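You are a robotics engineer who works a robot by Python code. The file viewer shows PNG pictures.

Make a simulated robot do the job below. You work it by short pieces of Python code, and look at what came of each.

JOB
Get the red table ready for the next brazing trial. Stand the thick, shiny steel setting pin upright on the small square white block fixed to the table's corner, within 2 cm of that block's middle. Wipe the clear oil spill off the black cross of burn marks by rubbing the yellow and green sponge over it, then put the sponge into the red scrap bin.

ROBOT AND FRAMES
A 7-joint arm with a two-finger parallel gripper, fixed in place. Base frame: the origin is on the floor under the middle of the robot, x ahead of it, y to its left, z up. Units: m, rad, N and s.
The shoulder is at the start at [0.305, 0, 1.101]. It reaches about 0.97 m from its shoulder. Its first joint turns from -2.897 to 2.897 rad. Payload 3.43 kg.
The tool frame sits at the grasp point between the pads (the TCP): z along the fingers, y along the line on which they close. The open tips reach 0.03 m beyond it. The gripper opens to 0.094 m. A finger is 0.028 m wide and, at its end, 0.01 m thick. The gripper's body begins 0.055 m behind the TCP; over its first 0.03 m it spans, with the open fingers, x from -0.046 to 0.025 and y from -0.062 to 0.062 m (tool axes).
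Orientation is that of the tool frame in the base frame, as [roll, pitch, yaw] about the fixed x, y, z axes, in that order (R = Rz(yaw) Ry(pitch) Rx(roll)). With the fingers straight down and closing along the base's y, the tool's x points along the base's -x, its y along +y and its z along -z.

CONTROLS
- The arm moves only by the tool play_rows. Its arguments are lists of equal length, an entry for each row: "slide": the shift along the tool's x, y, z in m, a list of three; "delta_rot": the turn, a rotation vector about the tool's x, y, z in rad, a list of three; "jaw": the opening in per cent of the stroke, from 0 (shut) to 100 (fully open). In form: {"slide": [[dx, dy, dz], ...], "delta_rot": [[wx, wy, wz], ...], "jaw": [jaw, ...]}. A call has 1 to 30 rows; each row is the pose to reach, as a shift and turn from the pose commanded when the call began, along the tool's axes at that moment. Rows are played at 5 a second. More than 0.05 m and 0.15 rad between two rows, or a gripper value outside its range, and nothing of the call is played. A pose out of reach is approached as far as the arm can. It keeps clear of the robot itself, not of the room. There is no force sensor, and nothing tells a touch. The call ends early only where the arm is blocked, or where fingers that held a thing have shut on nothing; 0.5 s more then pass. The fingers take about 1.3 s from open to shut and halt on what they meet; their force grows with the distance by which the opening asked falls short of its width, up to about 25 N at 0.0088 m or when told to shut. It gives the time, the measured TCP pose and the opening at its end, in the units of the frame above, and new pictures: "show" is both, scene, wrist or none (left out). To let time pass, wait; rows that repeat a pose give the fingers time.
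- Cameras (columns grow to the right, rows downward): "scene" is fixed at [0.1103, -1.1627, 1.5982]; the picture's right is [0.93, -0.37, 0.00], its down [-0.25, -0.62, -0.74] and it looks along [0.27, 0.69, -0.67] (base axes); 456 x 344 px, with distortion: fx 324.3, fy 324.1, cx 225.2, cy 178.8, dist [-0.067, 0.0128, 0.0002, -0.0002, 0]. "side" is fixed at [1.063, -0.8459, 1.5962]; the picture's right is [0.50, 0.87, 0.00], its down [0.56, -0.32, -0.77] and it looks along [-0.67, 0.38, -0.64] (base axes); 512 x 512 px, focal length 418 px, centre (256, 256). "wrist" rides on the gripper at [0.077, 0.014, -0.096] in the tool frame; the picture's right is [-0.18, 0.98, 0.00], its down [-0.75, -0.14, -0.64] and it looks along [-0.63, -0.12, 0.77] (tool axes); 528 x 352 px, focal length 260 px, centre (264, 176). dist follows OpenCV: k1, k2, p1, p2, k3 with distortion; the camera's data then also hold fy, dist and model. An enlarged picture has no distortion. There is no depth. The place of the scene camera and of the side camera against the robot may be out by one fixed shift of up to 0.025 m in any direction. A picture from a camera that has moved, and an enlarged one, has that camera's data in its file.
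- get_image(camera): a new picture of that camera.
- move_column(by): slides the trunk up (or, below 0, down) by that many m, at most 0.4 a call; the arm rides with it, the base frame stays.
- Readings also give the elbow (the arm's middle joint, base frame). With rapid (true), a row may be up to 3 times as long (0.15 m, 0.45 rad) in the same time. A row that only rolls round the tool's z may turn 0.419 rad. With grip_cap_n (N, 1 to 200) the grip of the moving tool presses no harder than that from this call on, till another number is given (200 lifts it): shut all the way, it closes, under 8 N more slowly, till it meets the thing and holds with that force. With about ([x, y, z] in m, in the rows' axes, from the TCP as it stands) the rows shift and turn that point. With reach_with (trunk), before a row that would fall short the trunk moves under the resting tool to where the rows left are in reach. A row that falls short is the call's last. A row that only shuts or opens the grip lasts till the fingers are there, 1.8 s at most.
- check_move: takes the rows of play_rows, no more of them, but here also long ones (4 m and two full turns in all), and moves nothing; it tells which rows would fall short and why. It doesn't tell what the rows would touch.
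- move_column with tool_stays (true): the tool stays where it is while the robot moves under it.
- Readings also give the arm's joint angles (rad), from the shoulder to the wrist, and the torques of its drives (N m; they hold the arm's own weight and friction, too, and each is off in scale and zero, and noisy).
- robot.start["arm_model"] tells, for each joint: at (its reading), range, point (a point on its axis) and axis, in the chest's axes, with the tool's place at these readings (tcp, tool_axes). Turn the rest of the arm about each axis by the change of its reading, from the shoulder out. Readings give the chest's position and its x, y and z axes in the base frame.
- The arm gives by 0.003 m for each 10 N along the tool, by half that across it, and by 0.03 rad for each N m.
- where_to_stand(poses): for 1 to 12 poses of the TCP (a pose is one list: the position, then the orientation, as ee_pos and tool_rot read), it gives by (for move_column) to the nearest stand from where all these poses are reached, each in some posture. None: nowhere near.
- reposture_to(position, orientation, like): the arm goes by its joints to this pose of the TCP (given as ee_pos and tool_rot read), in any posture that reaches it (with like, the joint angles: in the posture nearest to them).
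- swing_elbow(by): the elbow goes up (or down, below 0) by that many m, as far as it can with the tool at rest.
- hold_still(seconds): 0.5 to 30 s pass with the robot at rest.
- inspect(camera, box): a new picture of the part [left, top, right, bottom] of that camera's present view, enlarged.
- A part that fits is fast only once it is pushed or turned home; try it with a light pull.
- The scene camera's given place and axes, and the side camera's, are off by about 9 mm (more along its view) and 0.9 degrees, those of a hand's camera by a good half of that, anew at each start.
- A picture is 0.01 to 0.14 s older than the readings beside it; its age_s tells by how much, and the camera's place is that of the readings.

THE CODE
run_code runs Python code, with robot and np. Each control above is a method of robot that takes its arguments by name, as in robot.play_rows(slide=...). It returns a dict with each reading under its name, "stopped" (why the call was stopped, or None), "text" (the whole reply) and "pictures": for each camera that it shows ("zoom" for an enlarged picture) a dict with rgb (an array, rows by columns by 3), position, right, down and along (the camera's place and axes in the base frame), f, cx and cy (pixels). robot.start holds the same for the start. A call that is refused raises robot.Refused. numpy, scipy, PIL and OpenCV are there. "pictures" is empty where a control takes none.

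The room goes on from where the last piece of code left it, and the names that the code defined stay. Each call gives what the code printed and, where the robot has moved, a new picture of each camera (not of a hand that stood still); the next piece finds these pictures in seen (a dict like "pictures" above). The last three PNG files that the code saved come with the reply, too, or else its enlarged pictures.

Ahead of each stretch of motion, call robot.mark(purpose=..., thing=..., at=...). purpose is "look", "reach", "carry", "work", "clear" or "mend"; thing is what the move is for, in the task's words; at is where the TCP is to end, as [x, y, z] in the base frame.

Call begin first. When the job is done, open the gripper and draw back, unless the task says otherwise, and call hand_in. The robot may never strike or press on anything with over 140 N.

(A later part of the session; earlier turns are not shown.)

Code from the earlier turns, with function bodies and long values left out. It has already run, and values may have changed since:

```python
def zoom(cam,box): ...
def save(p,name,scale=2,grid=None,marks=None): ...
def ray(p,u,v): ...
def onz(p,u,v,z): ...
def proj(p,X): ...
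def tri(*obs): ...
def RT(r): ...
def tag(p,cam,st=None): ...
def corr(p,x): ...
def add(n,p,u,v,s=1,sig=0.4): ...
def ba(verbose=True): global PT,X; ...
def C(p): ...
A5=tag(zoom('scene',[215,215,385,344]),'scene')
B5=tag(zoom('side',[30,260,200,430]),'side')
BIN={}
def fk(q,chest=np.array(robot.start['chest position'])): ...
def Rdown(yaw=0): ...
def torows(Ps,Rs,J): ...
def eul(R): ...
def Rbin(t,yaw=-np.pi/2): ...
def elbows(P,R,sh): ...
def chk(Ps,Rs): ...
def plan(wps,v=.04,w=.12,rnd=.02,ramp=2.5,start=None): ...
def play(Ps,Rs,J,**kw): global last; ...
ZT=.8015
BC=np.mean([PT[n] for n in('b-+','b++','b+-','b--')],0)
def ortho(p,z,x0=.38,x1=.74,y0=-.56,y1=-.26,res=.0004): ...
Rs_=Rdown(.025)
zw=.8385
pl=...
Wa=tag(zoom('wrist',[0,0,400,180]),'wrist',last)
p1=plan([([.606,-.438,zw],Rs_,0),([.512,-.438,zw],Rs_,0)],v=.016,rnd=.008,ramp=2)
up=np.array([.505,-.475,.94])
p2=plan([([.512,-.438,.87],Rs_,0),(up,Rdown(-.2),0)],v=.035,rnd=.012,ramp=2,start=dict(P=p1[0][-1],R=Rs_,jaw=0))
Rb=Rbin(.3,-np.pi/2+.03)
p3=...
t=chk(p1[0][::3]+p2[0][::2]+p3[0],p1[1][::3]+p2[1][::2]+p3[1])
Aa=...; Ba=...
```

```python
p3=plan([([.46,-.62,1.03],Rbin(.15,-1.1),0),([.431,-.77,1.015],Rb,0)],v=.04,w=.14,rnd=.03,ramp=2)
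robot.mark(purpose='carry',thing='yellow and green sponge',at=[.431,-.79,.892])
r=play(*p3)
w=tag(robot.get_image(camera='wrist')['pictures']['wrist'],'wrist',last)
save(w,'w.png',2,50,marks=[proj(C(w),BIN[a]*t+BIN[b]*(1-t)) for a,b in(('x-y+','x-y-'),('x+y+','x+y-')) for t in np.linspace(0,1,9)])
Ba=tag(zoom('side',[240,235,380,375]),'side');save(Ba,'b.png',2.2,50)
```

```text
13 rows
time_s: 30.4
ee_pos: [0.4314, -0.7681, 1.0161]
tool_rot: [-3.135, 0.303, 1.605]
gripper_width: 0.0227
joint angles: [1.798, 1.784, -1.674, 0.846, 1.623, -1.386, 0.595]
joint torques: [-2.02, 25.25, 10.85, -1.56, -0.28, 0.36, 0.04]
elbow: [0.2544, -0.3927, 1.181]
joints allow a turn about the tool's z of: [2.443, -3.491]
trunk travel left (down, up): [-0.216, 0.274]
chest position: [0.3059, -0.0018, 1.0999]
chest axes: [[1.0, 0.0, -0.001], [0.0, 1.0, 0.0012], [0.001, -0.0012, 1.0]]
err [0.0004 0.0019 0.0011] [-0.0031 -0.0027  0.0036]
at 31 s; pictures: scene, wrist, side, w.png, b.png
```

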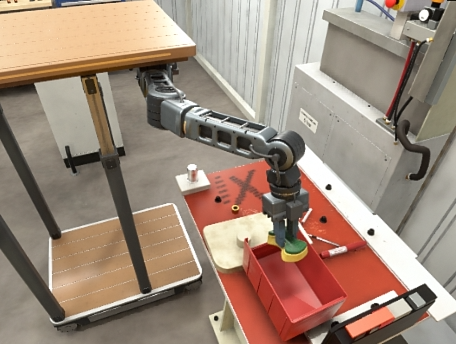

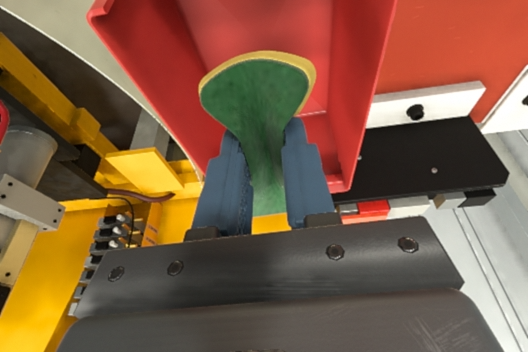

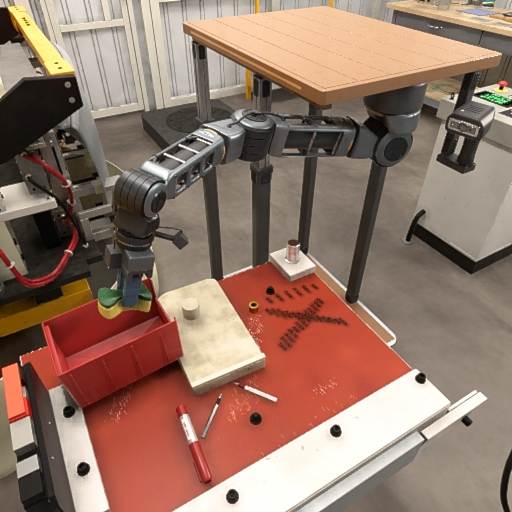

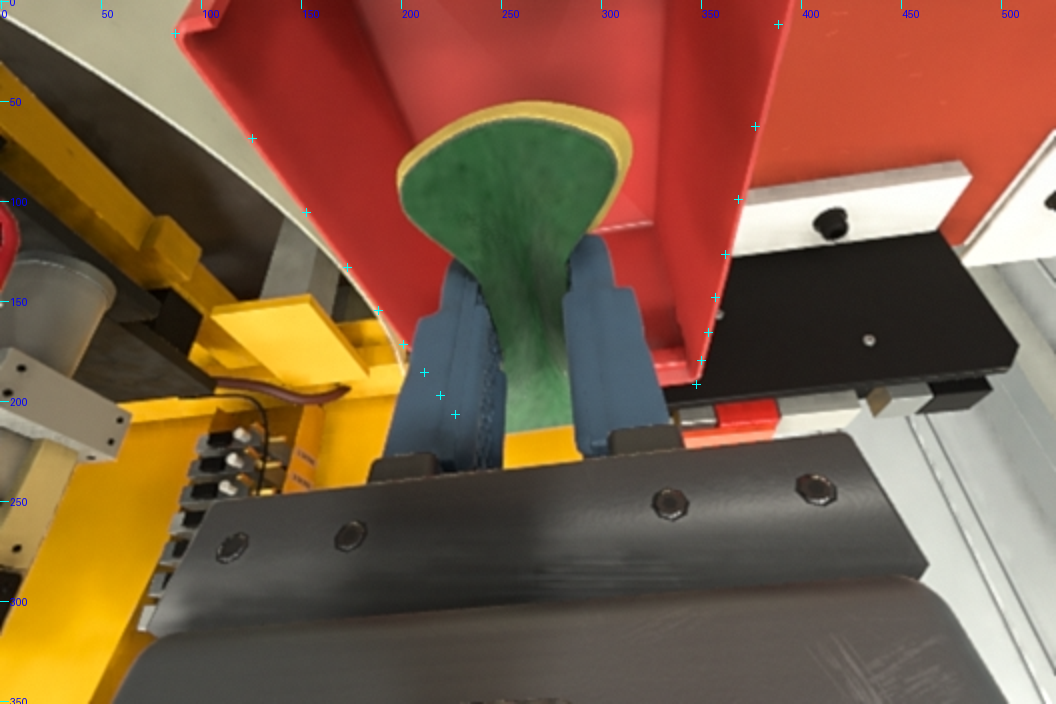

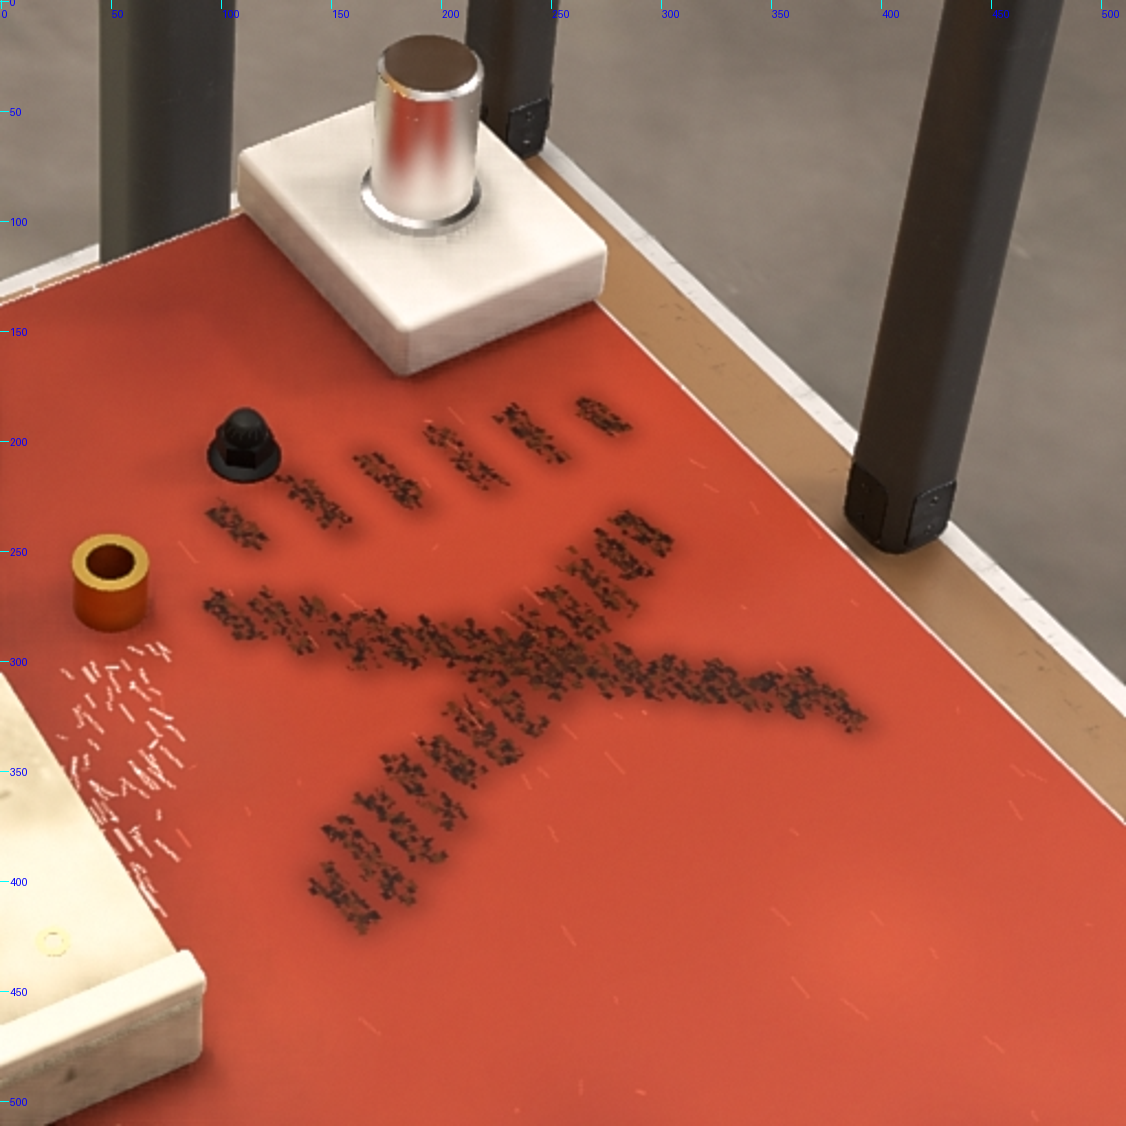

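```python
DB=np.array([.431,-.792,.891])
robot.mark(purpose='carry',thing='yellow and green sponge',at=DB.tolist())
r=play(*plan([(DB,Rb,0)],v=.028,ramp=2))
Aa=tag(zoom('scene',[225,195,375,335]),'scene');save(Aa,'a.png',2,50)
Ba=tag(zoom('side',[35,240,205,410]),'side');save(Ba,'b.png',1.6,50)
```

```text
7 rows
time_s: 33.7
ee_pos: [0.4316, -0.7919, 0.8932]
tool_rot: [-3.133, 0.302, 1.605]
gripper_width: 0.0227
joint angles: [1.726, 1.609, -1.721, 0.702, 1.552, -1.244, 0.538]
joint torques: [-0.98, 26.25, 9.41, -0.84, -0.3, 0.39, 0.02]
elbow: [0.2798, -0.4055, 1.1119]
joints allow a turn about the tool's z of: [2.443, -3.491]
trunk travel left (down, up): [-0.216, 0.274]
chest position: [0.3064, -0.001, 1.0986]
chest axes: [[1.0, 0.0, -0.0011], [0.0, 1.0, 0.0012], [0.0011, -0.0012, 1.0]]
err [0.0006 0.0001 0.0022] [-0.0021 -0.0007  0.003 ]
at 34 s; pictures: scene, wrist, side, a.png, b.png
```

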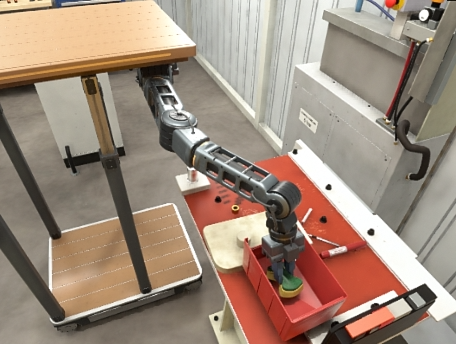

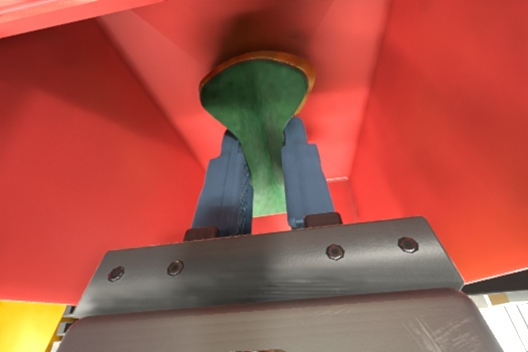

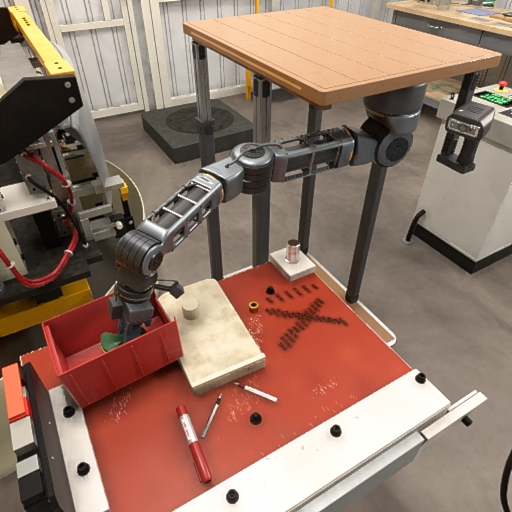

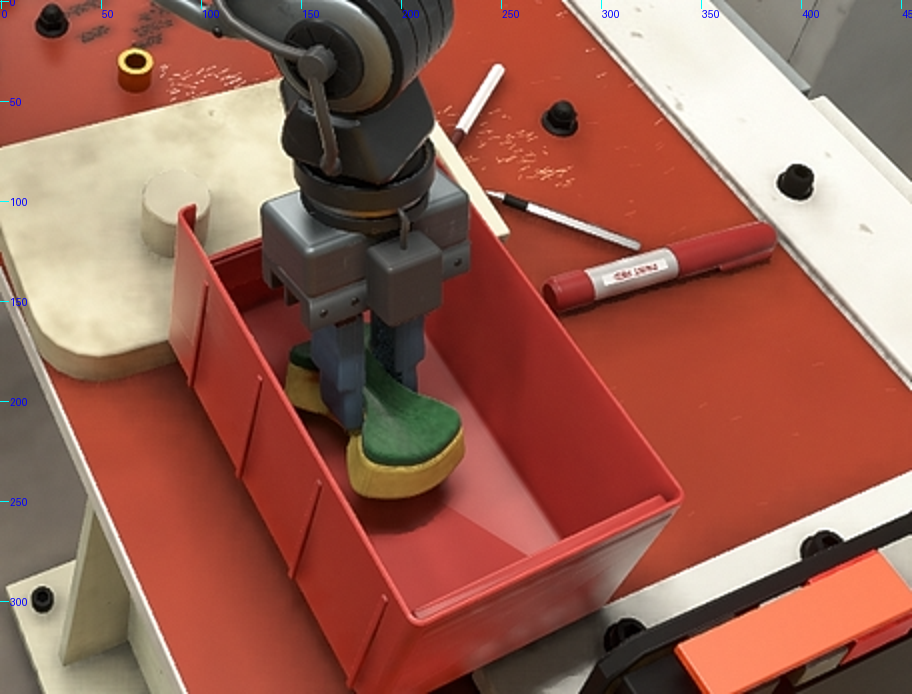

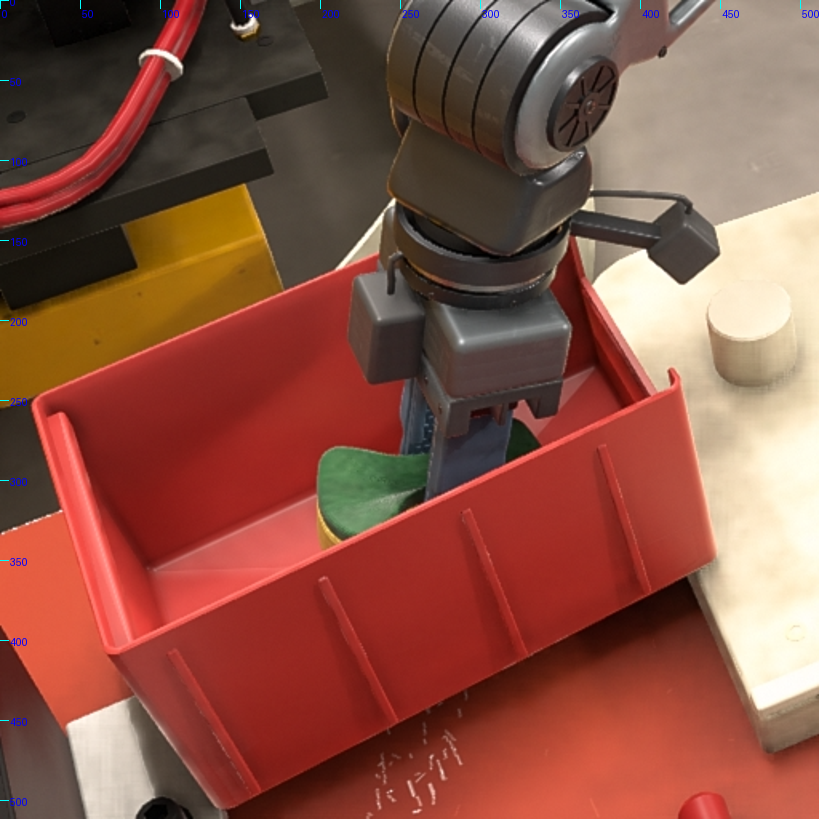

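```python
END=np.array([.44,-.70,1.07])
robot.mark(purpose='clear',thing='yellow and green sponge',at=END.tolist())
r=play([DB],[Rb],[82])
Aa=tag(zoom('scene',[225,195,375,335]),'scene');save(Aa,'a0.png',1.5,50)
if r['gripper_width']>.072:
    r=play(*plan([([.431,-.77,1.01],Rb,82),(END,Rb,100)],v=.035,rnd=.02,ramp=2))
Aa=tag(zoom('scene',[225,195,375,335]),'scene');save(Aa,'a.png',2,50)
```

```text
1 rows
time_s: 34.9
ee_pos: [0.4314, -0.7915, 0.8928]
tool_rot: [-3.132, 0.298, 1.605]
gripper_width: 0.077
joint angles: [1.726, 1.609, -1.721, 0.702, 1.548, -1.248, 0.538]
joint torques: [-1.11, 26.18, 9.56, -0.89, -0.29, 0.42, -0.02]
elbow: [0.2798, -0.4055, 1.1119]
joints allow a turn about the tool's z of: [2.443, -3.491]
trunk travel left (down, up): [-0.216, 0.274]
chest position: [0.3064, -0.001, 1.0986]
chest axes: [[1.0, 0.0, -0.0011], [0.0, 1.0, 0.0012], [0.0011, -0.0012, 1.0]]
err [0.0004 0.0005 0.0018] [0.0018 0.0004 0.0027]
9 rows
time_s: 37.1
ee_pos: [0.4407, -0.7002, 1.0725]
tool_rot: [-3.13, 0.297, 1.605]
gripper_width: 0.0929
joint angles: [1.939, 1.885, -1.593, 1.189, 1.651, -1.464, 0.799]
joint torques: [-1.65, 22.05, 13.65, -1.92, -0.41, 0.25, -0.08]
elbow: [0.2028, -0.372, 1.2245]
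joints allow a turn about the tool's z of: [1.222, -3.665]
trunk travel left (down, up): [-0.216, 0.274]
chest position: [0.3055, -0.0011, 1.0998]
chest axes: [[1.0, 0.0, -0.001], [0.0, 1.0, 0.0011], [0.001, -0.0011, 1.0]]
err [ 0.0007 -0.0002  0.0025] [0.0028 0.0023 0.0021]
at 37 s; pictures: scene, wrist, side, a0.png, a.png
```

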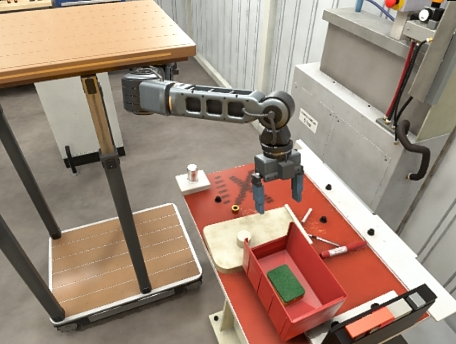

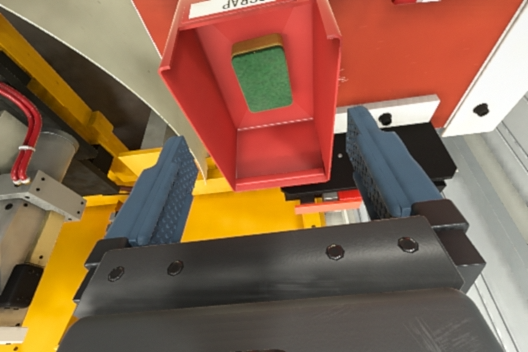

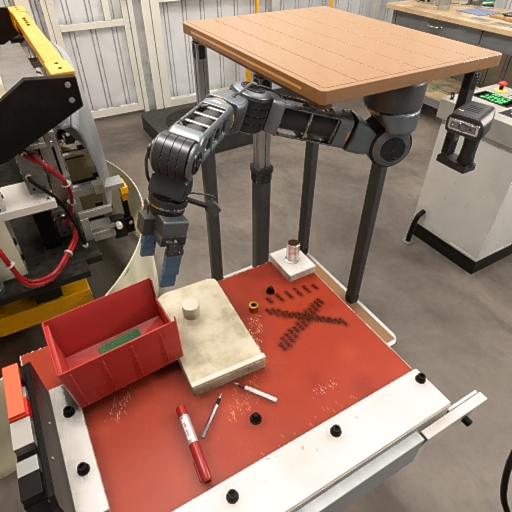

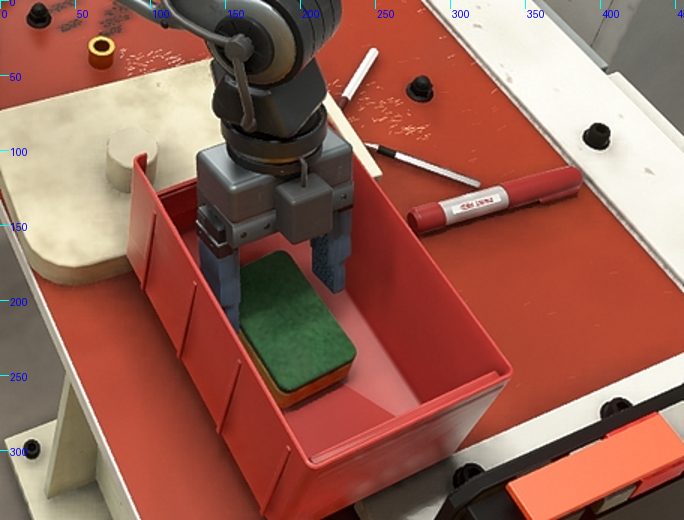

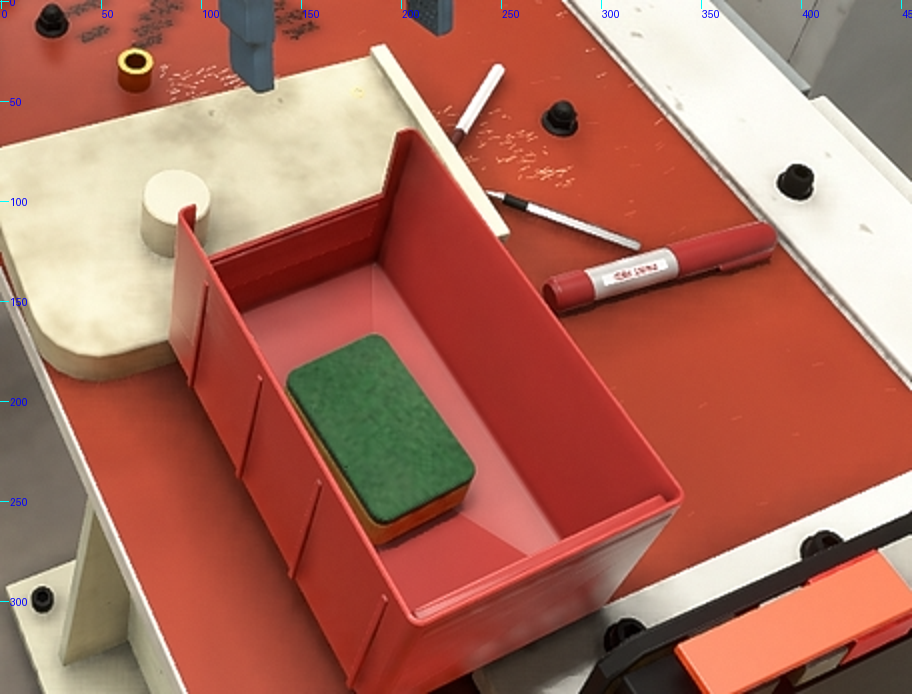

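```python
Af=tag(zoom('scene',[165,150,241,207]),'scene');Bf=tag(zoom('side',[255,225,341,311]),'side')
mk=[BC+[0,0,.002],BC+[0,0,.058]]
save(Af,'a.png',2,50,marks=[proj(C(Af),m) for m in mk]);save(Bf,'b.png',2,50,marks=[proj(C(Bf),m) for m in mk])
Bg=tag(zoom('side',[255,272,365,382]),'side');save(Bg,'c.png',2,50)
print('mm per shown px',1000*np.linalg.norm(BC-Bf['position'])/Bf['f']/2)
```

```text
mm per shown px 0.23833406034701546
at 37 s; pictures: a.png, b.png, c.png
```

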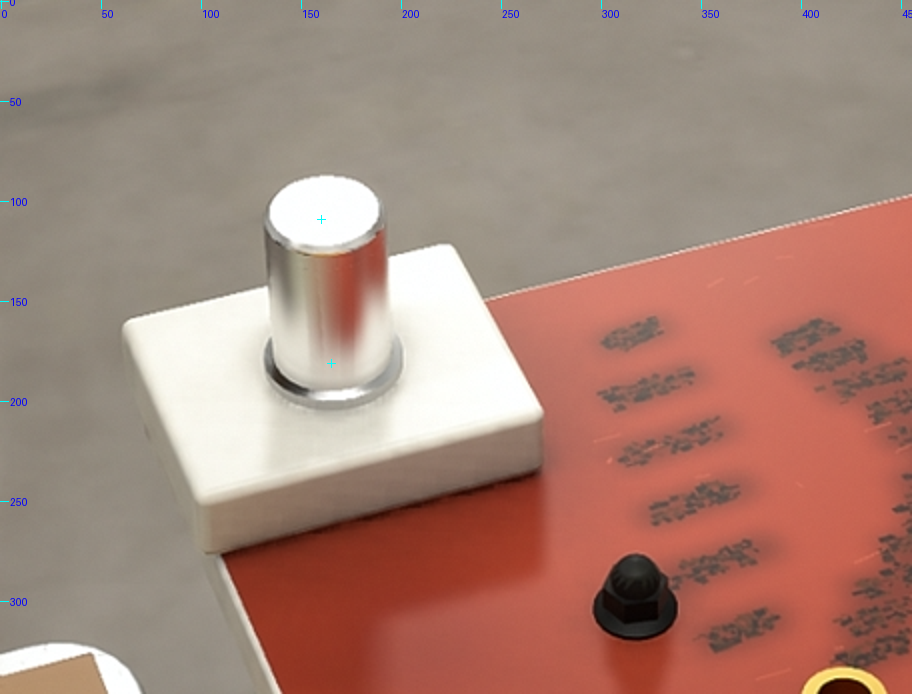

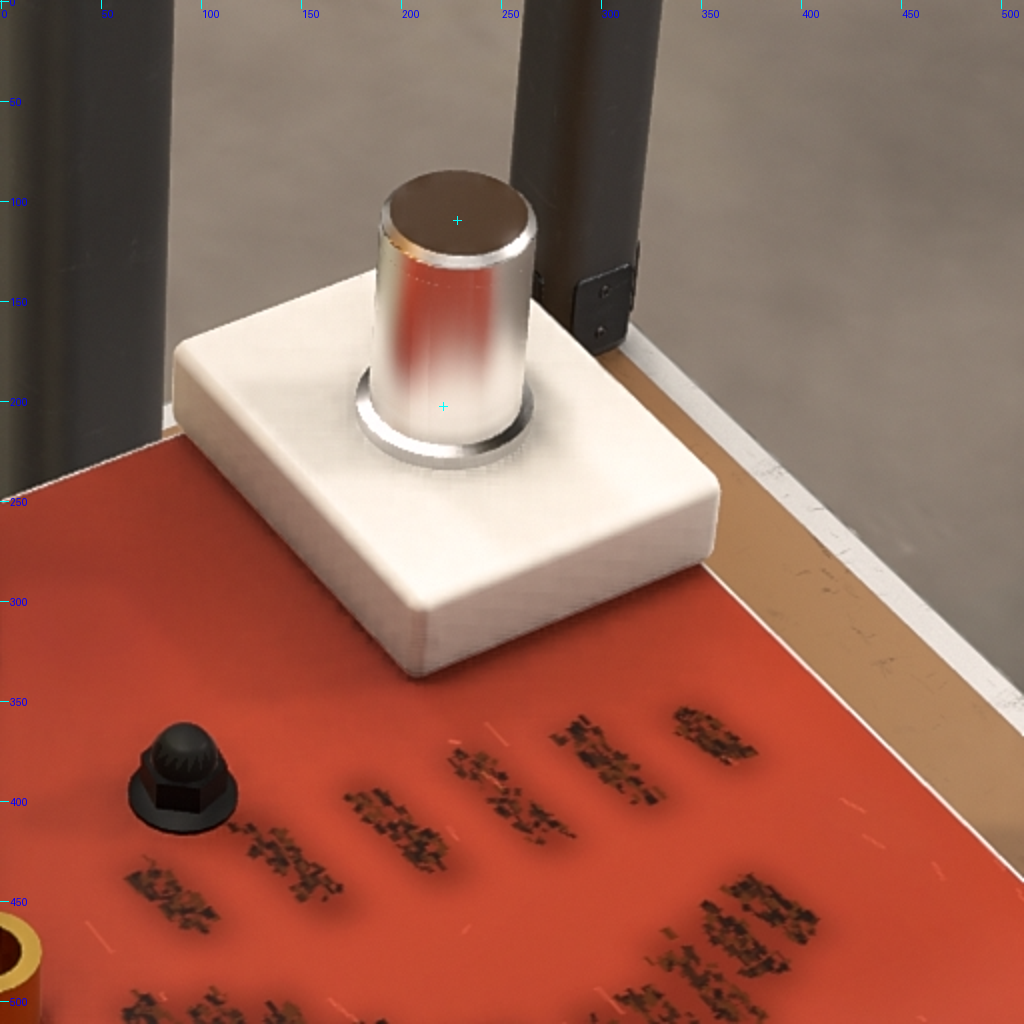

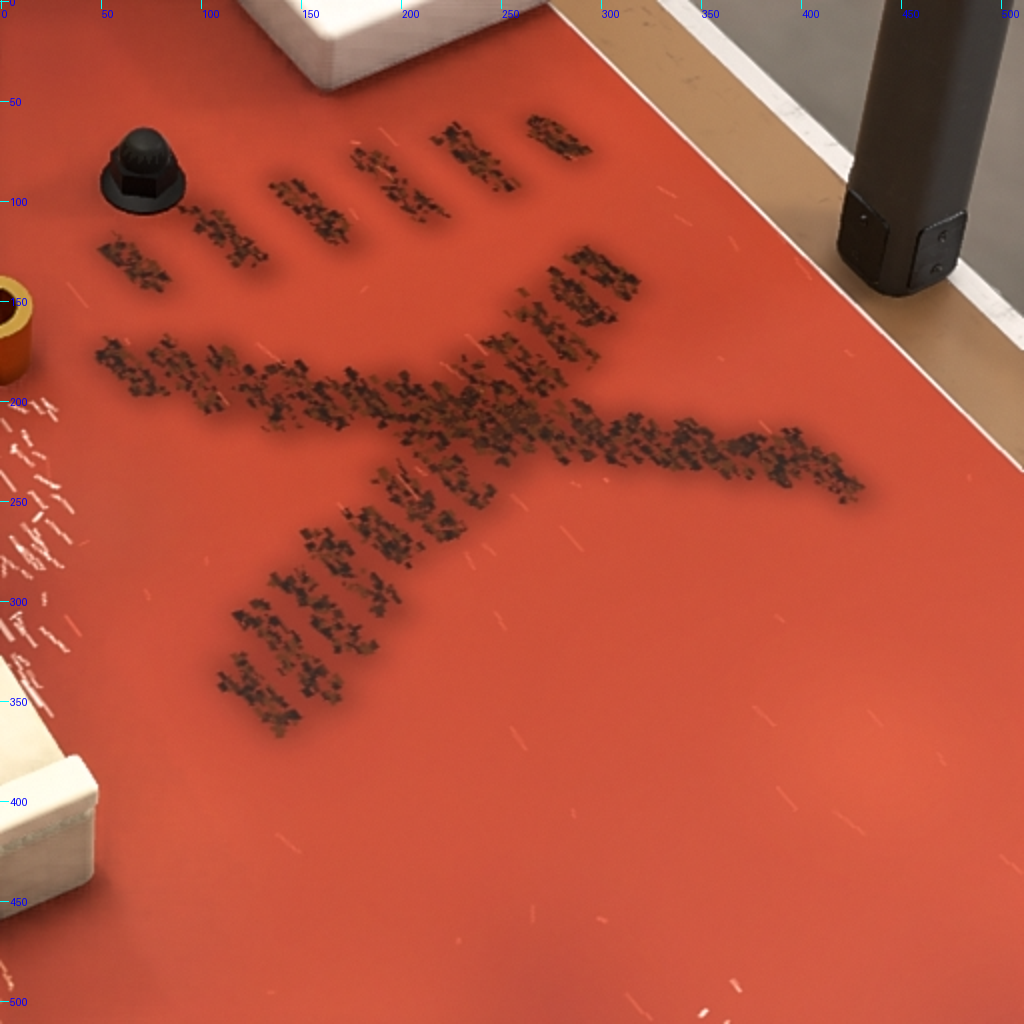

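Request:
hand_in()

```text
Handed in.
```

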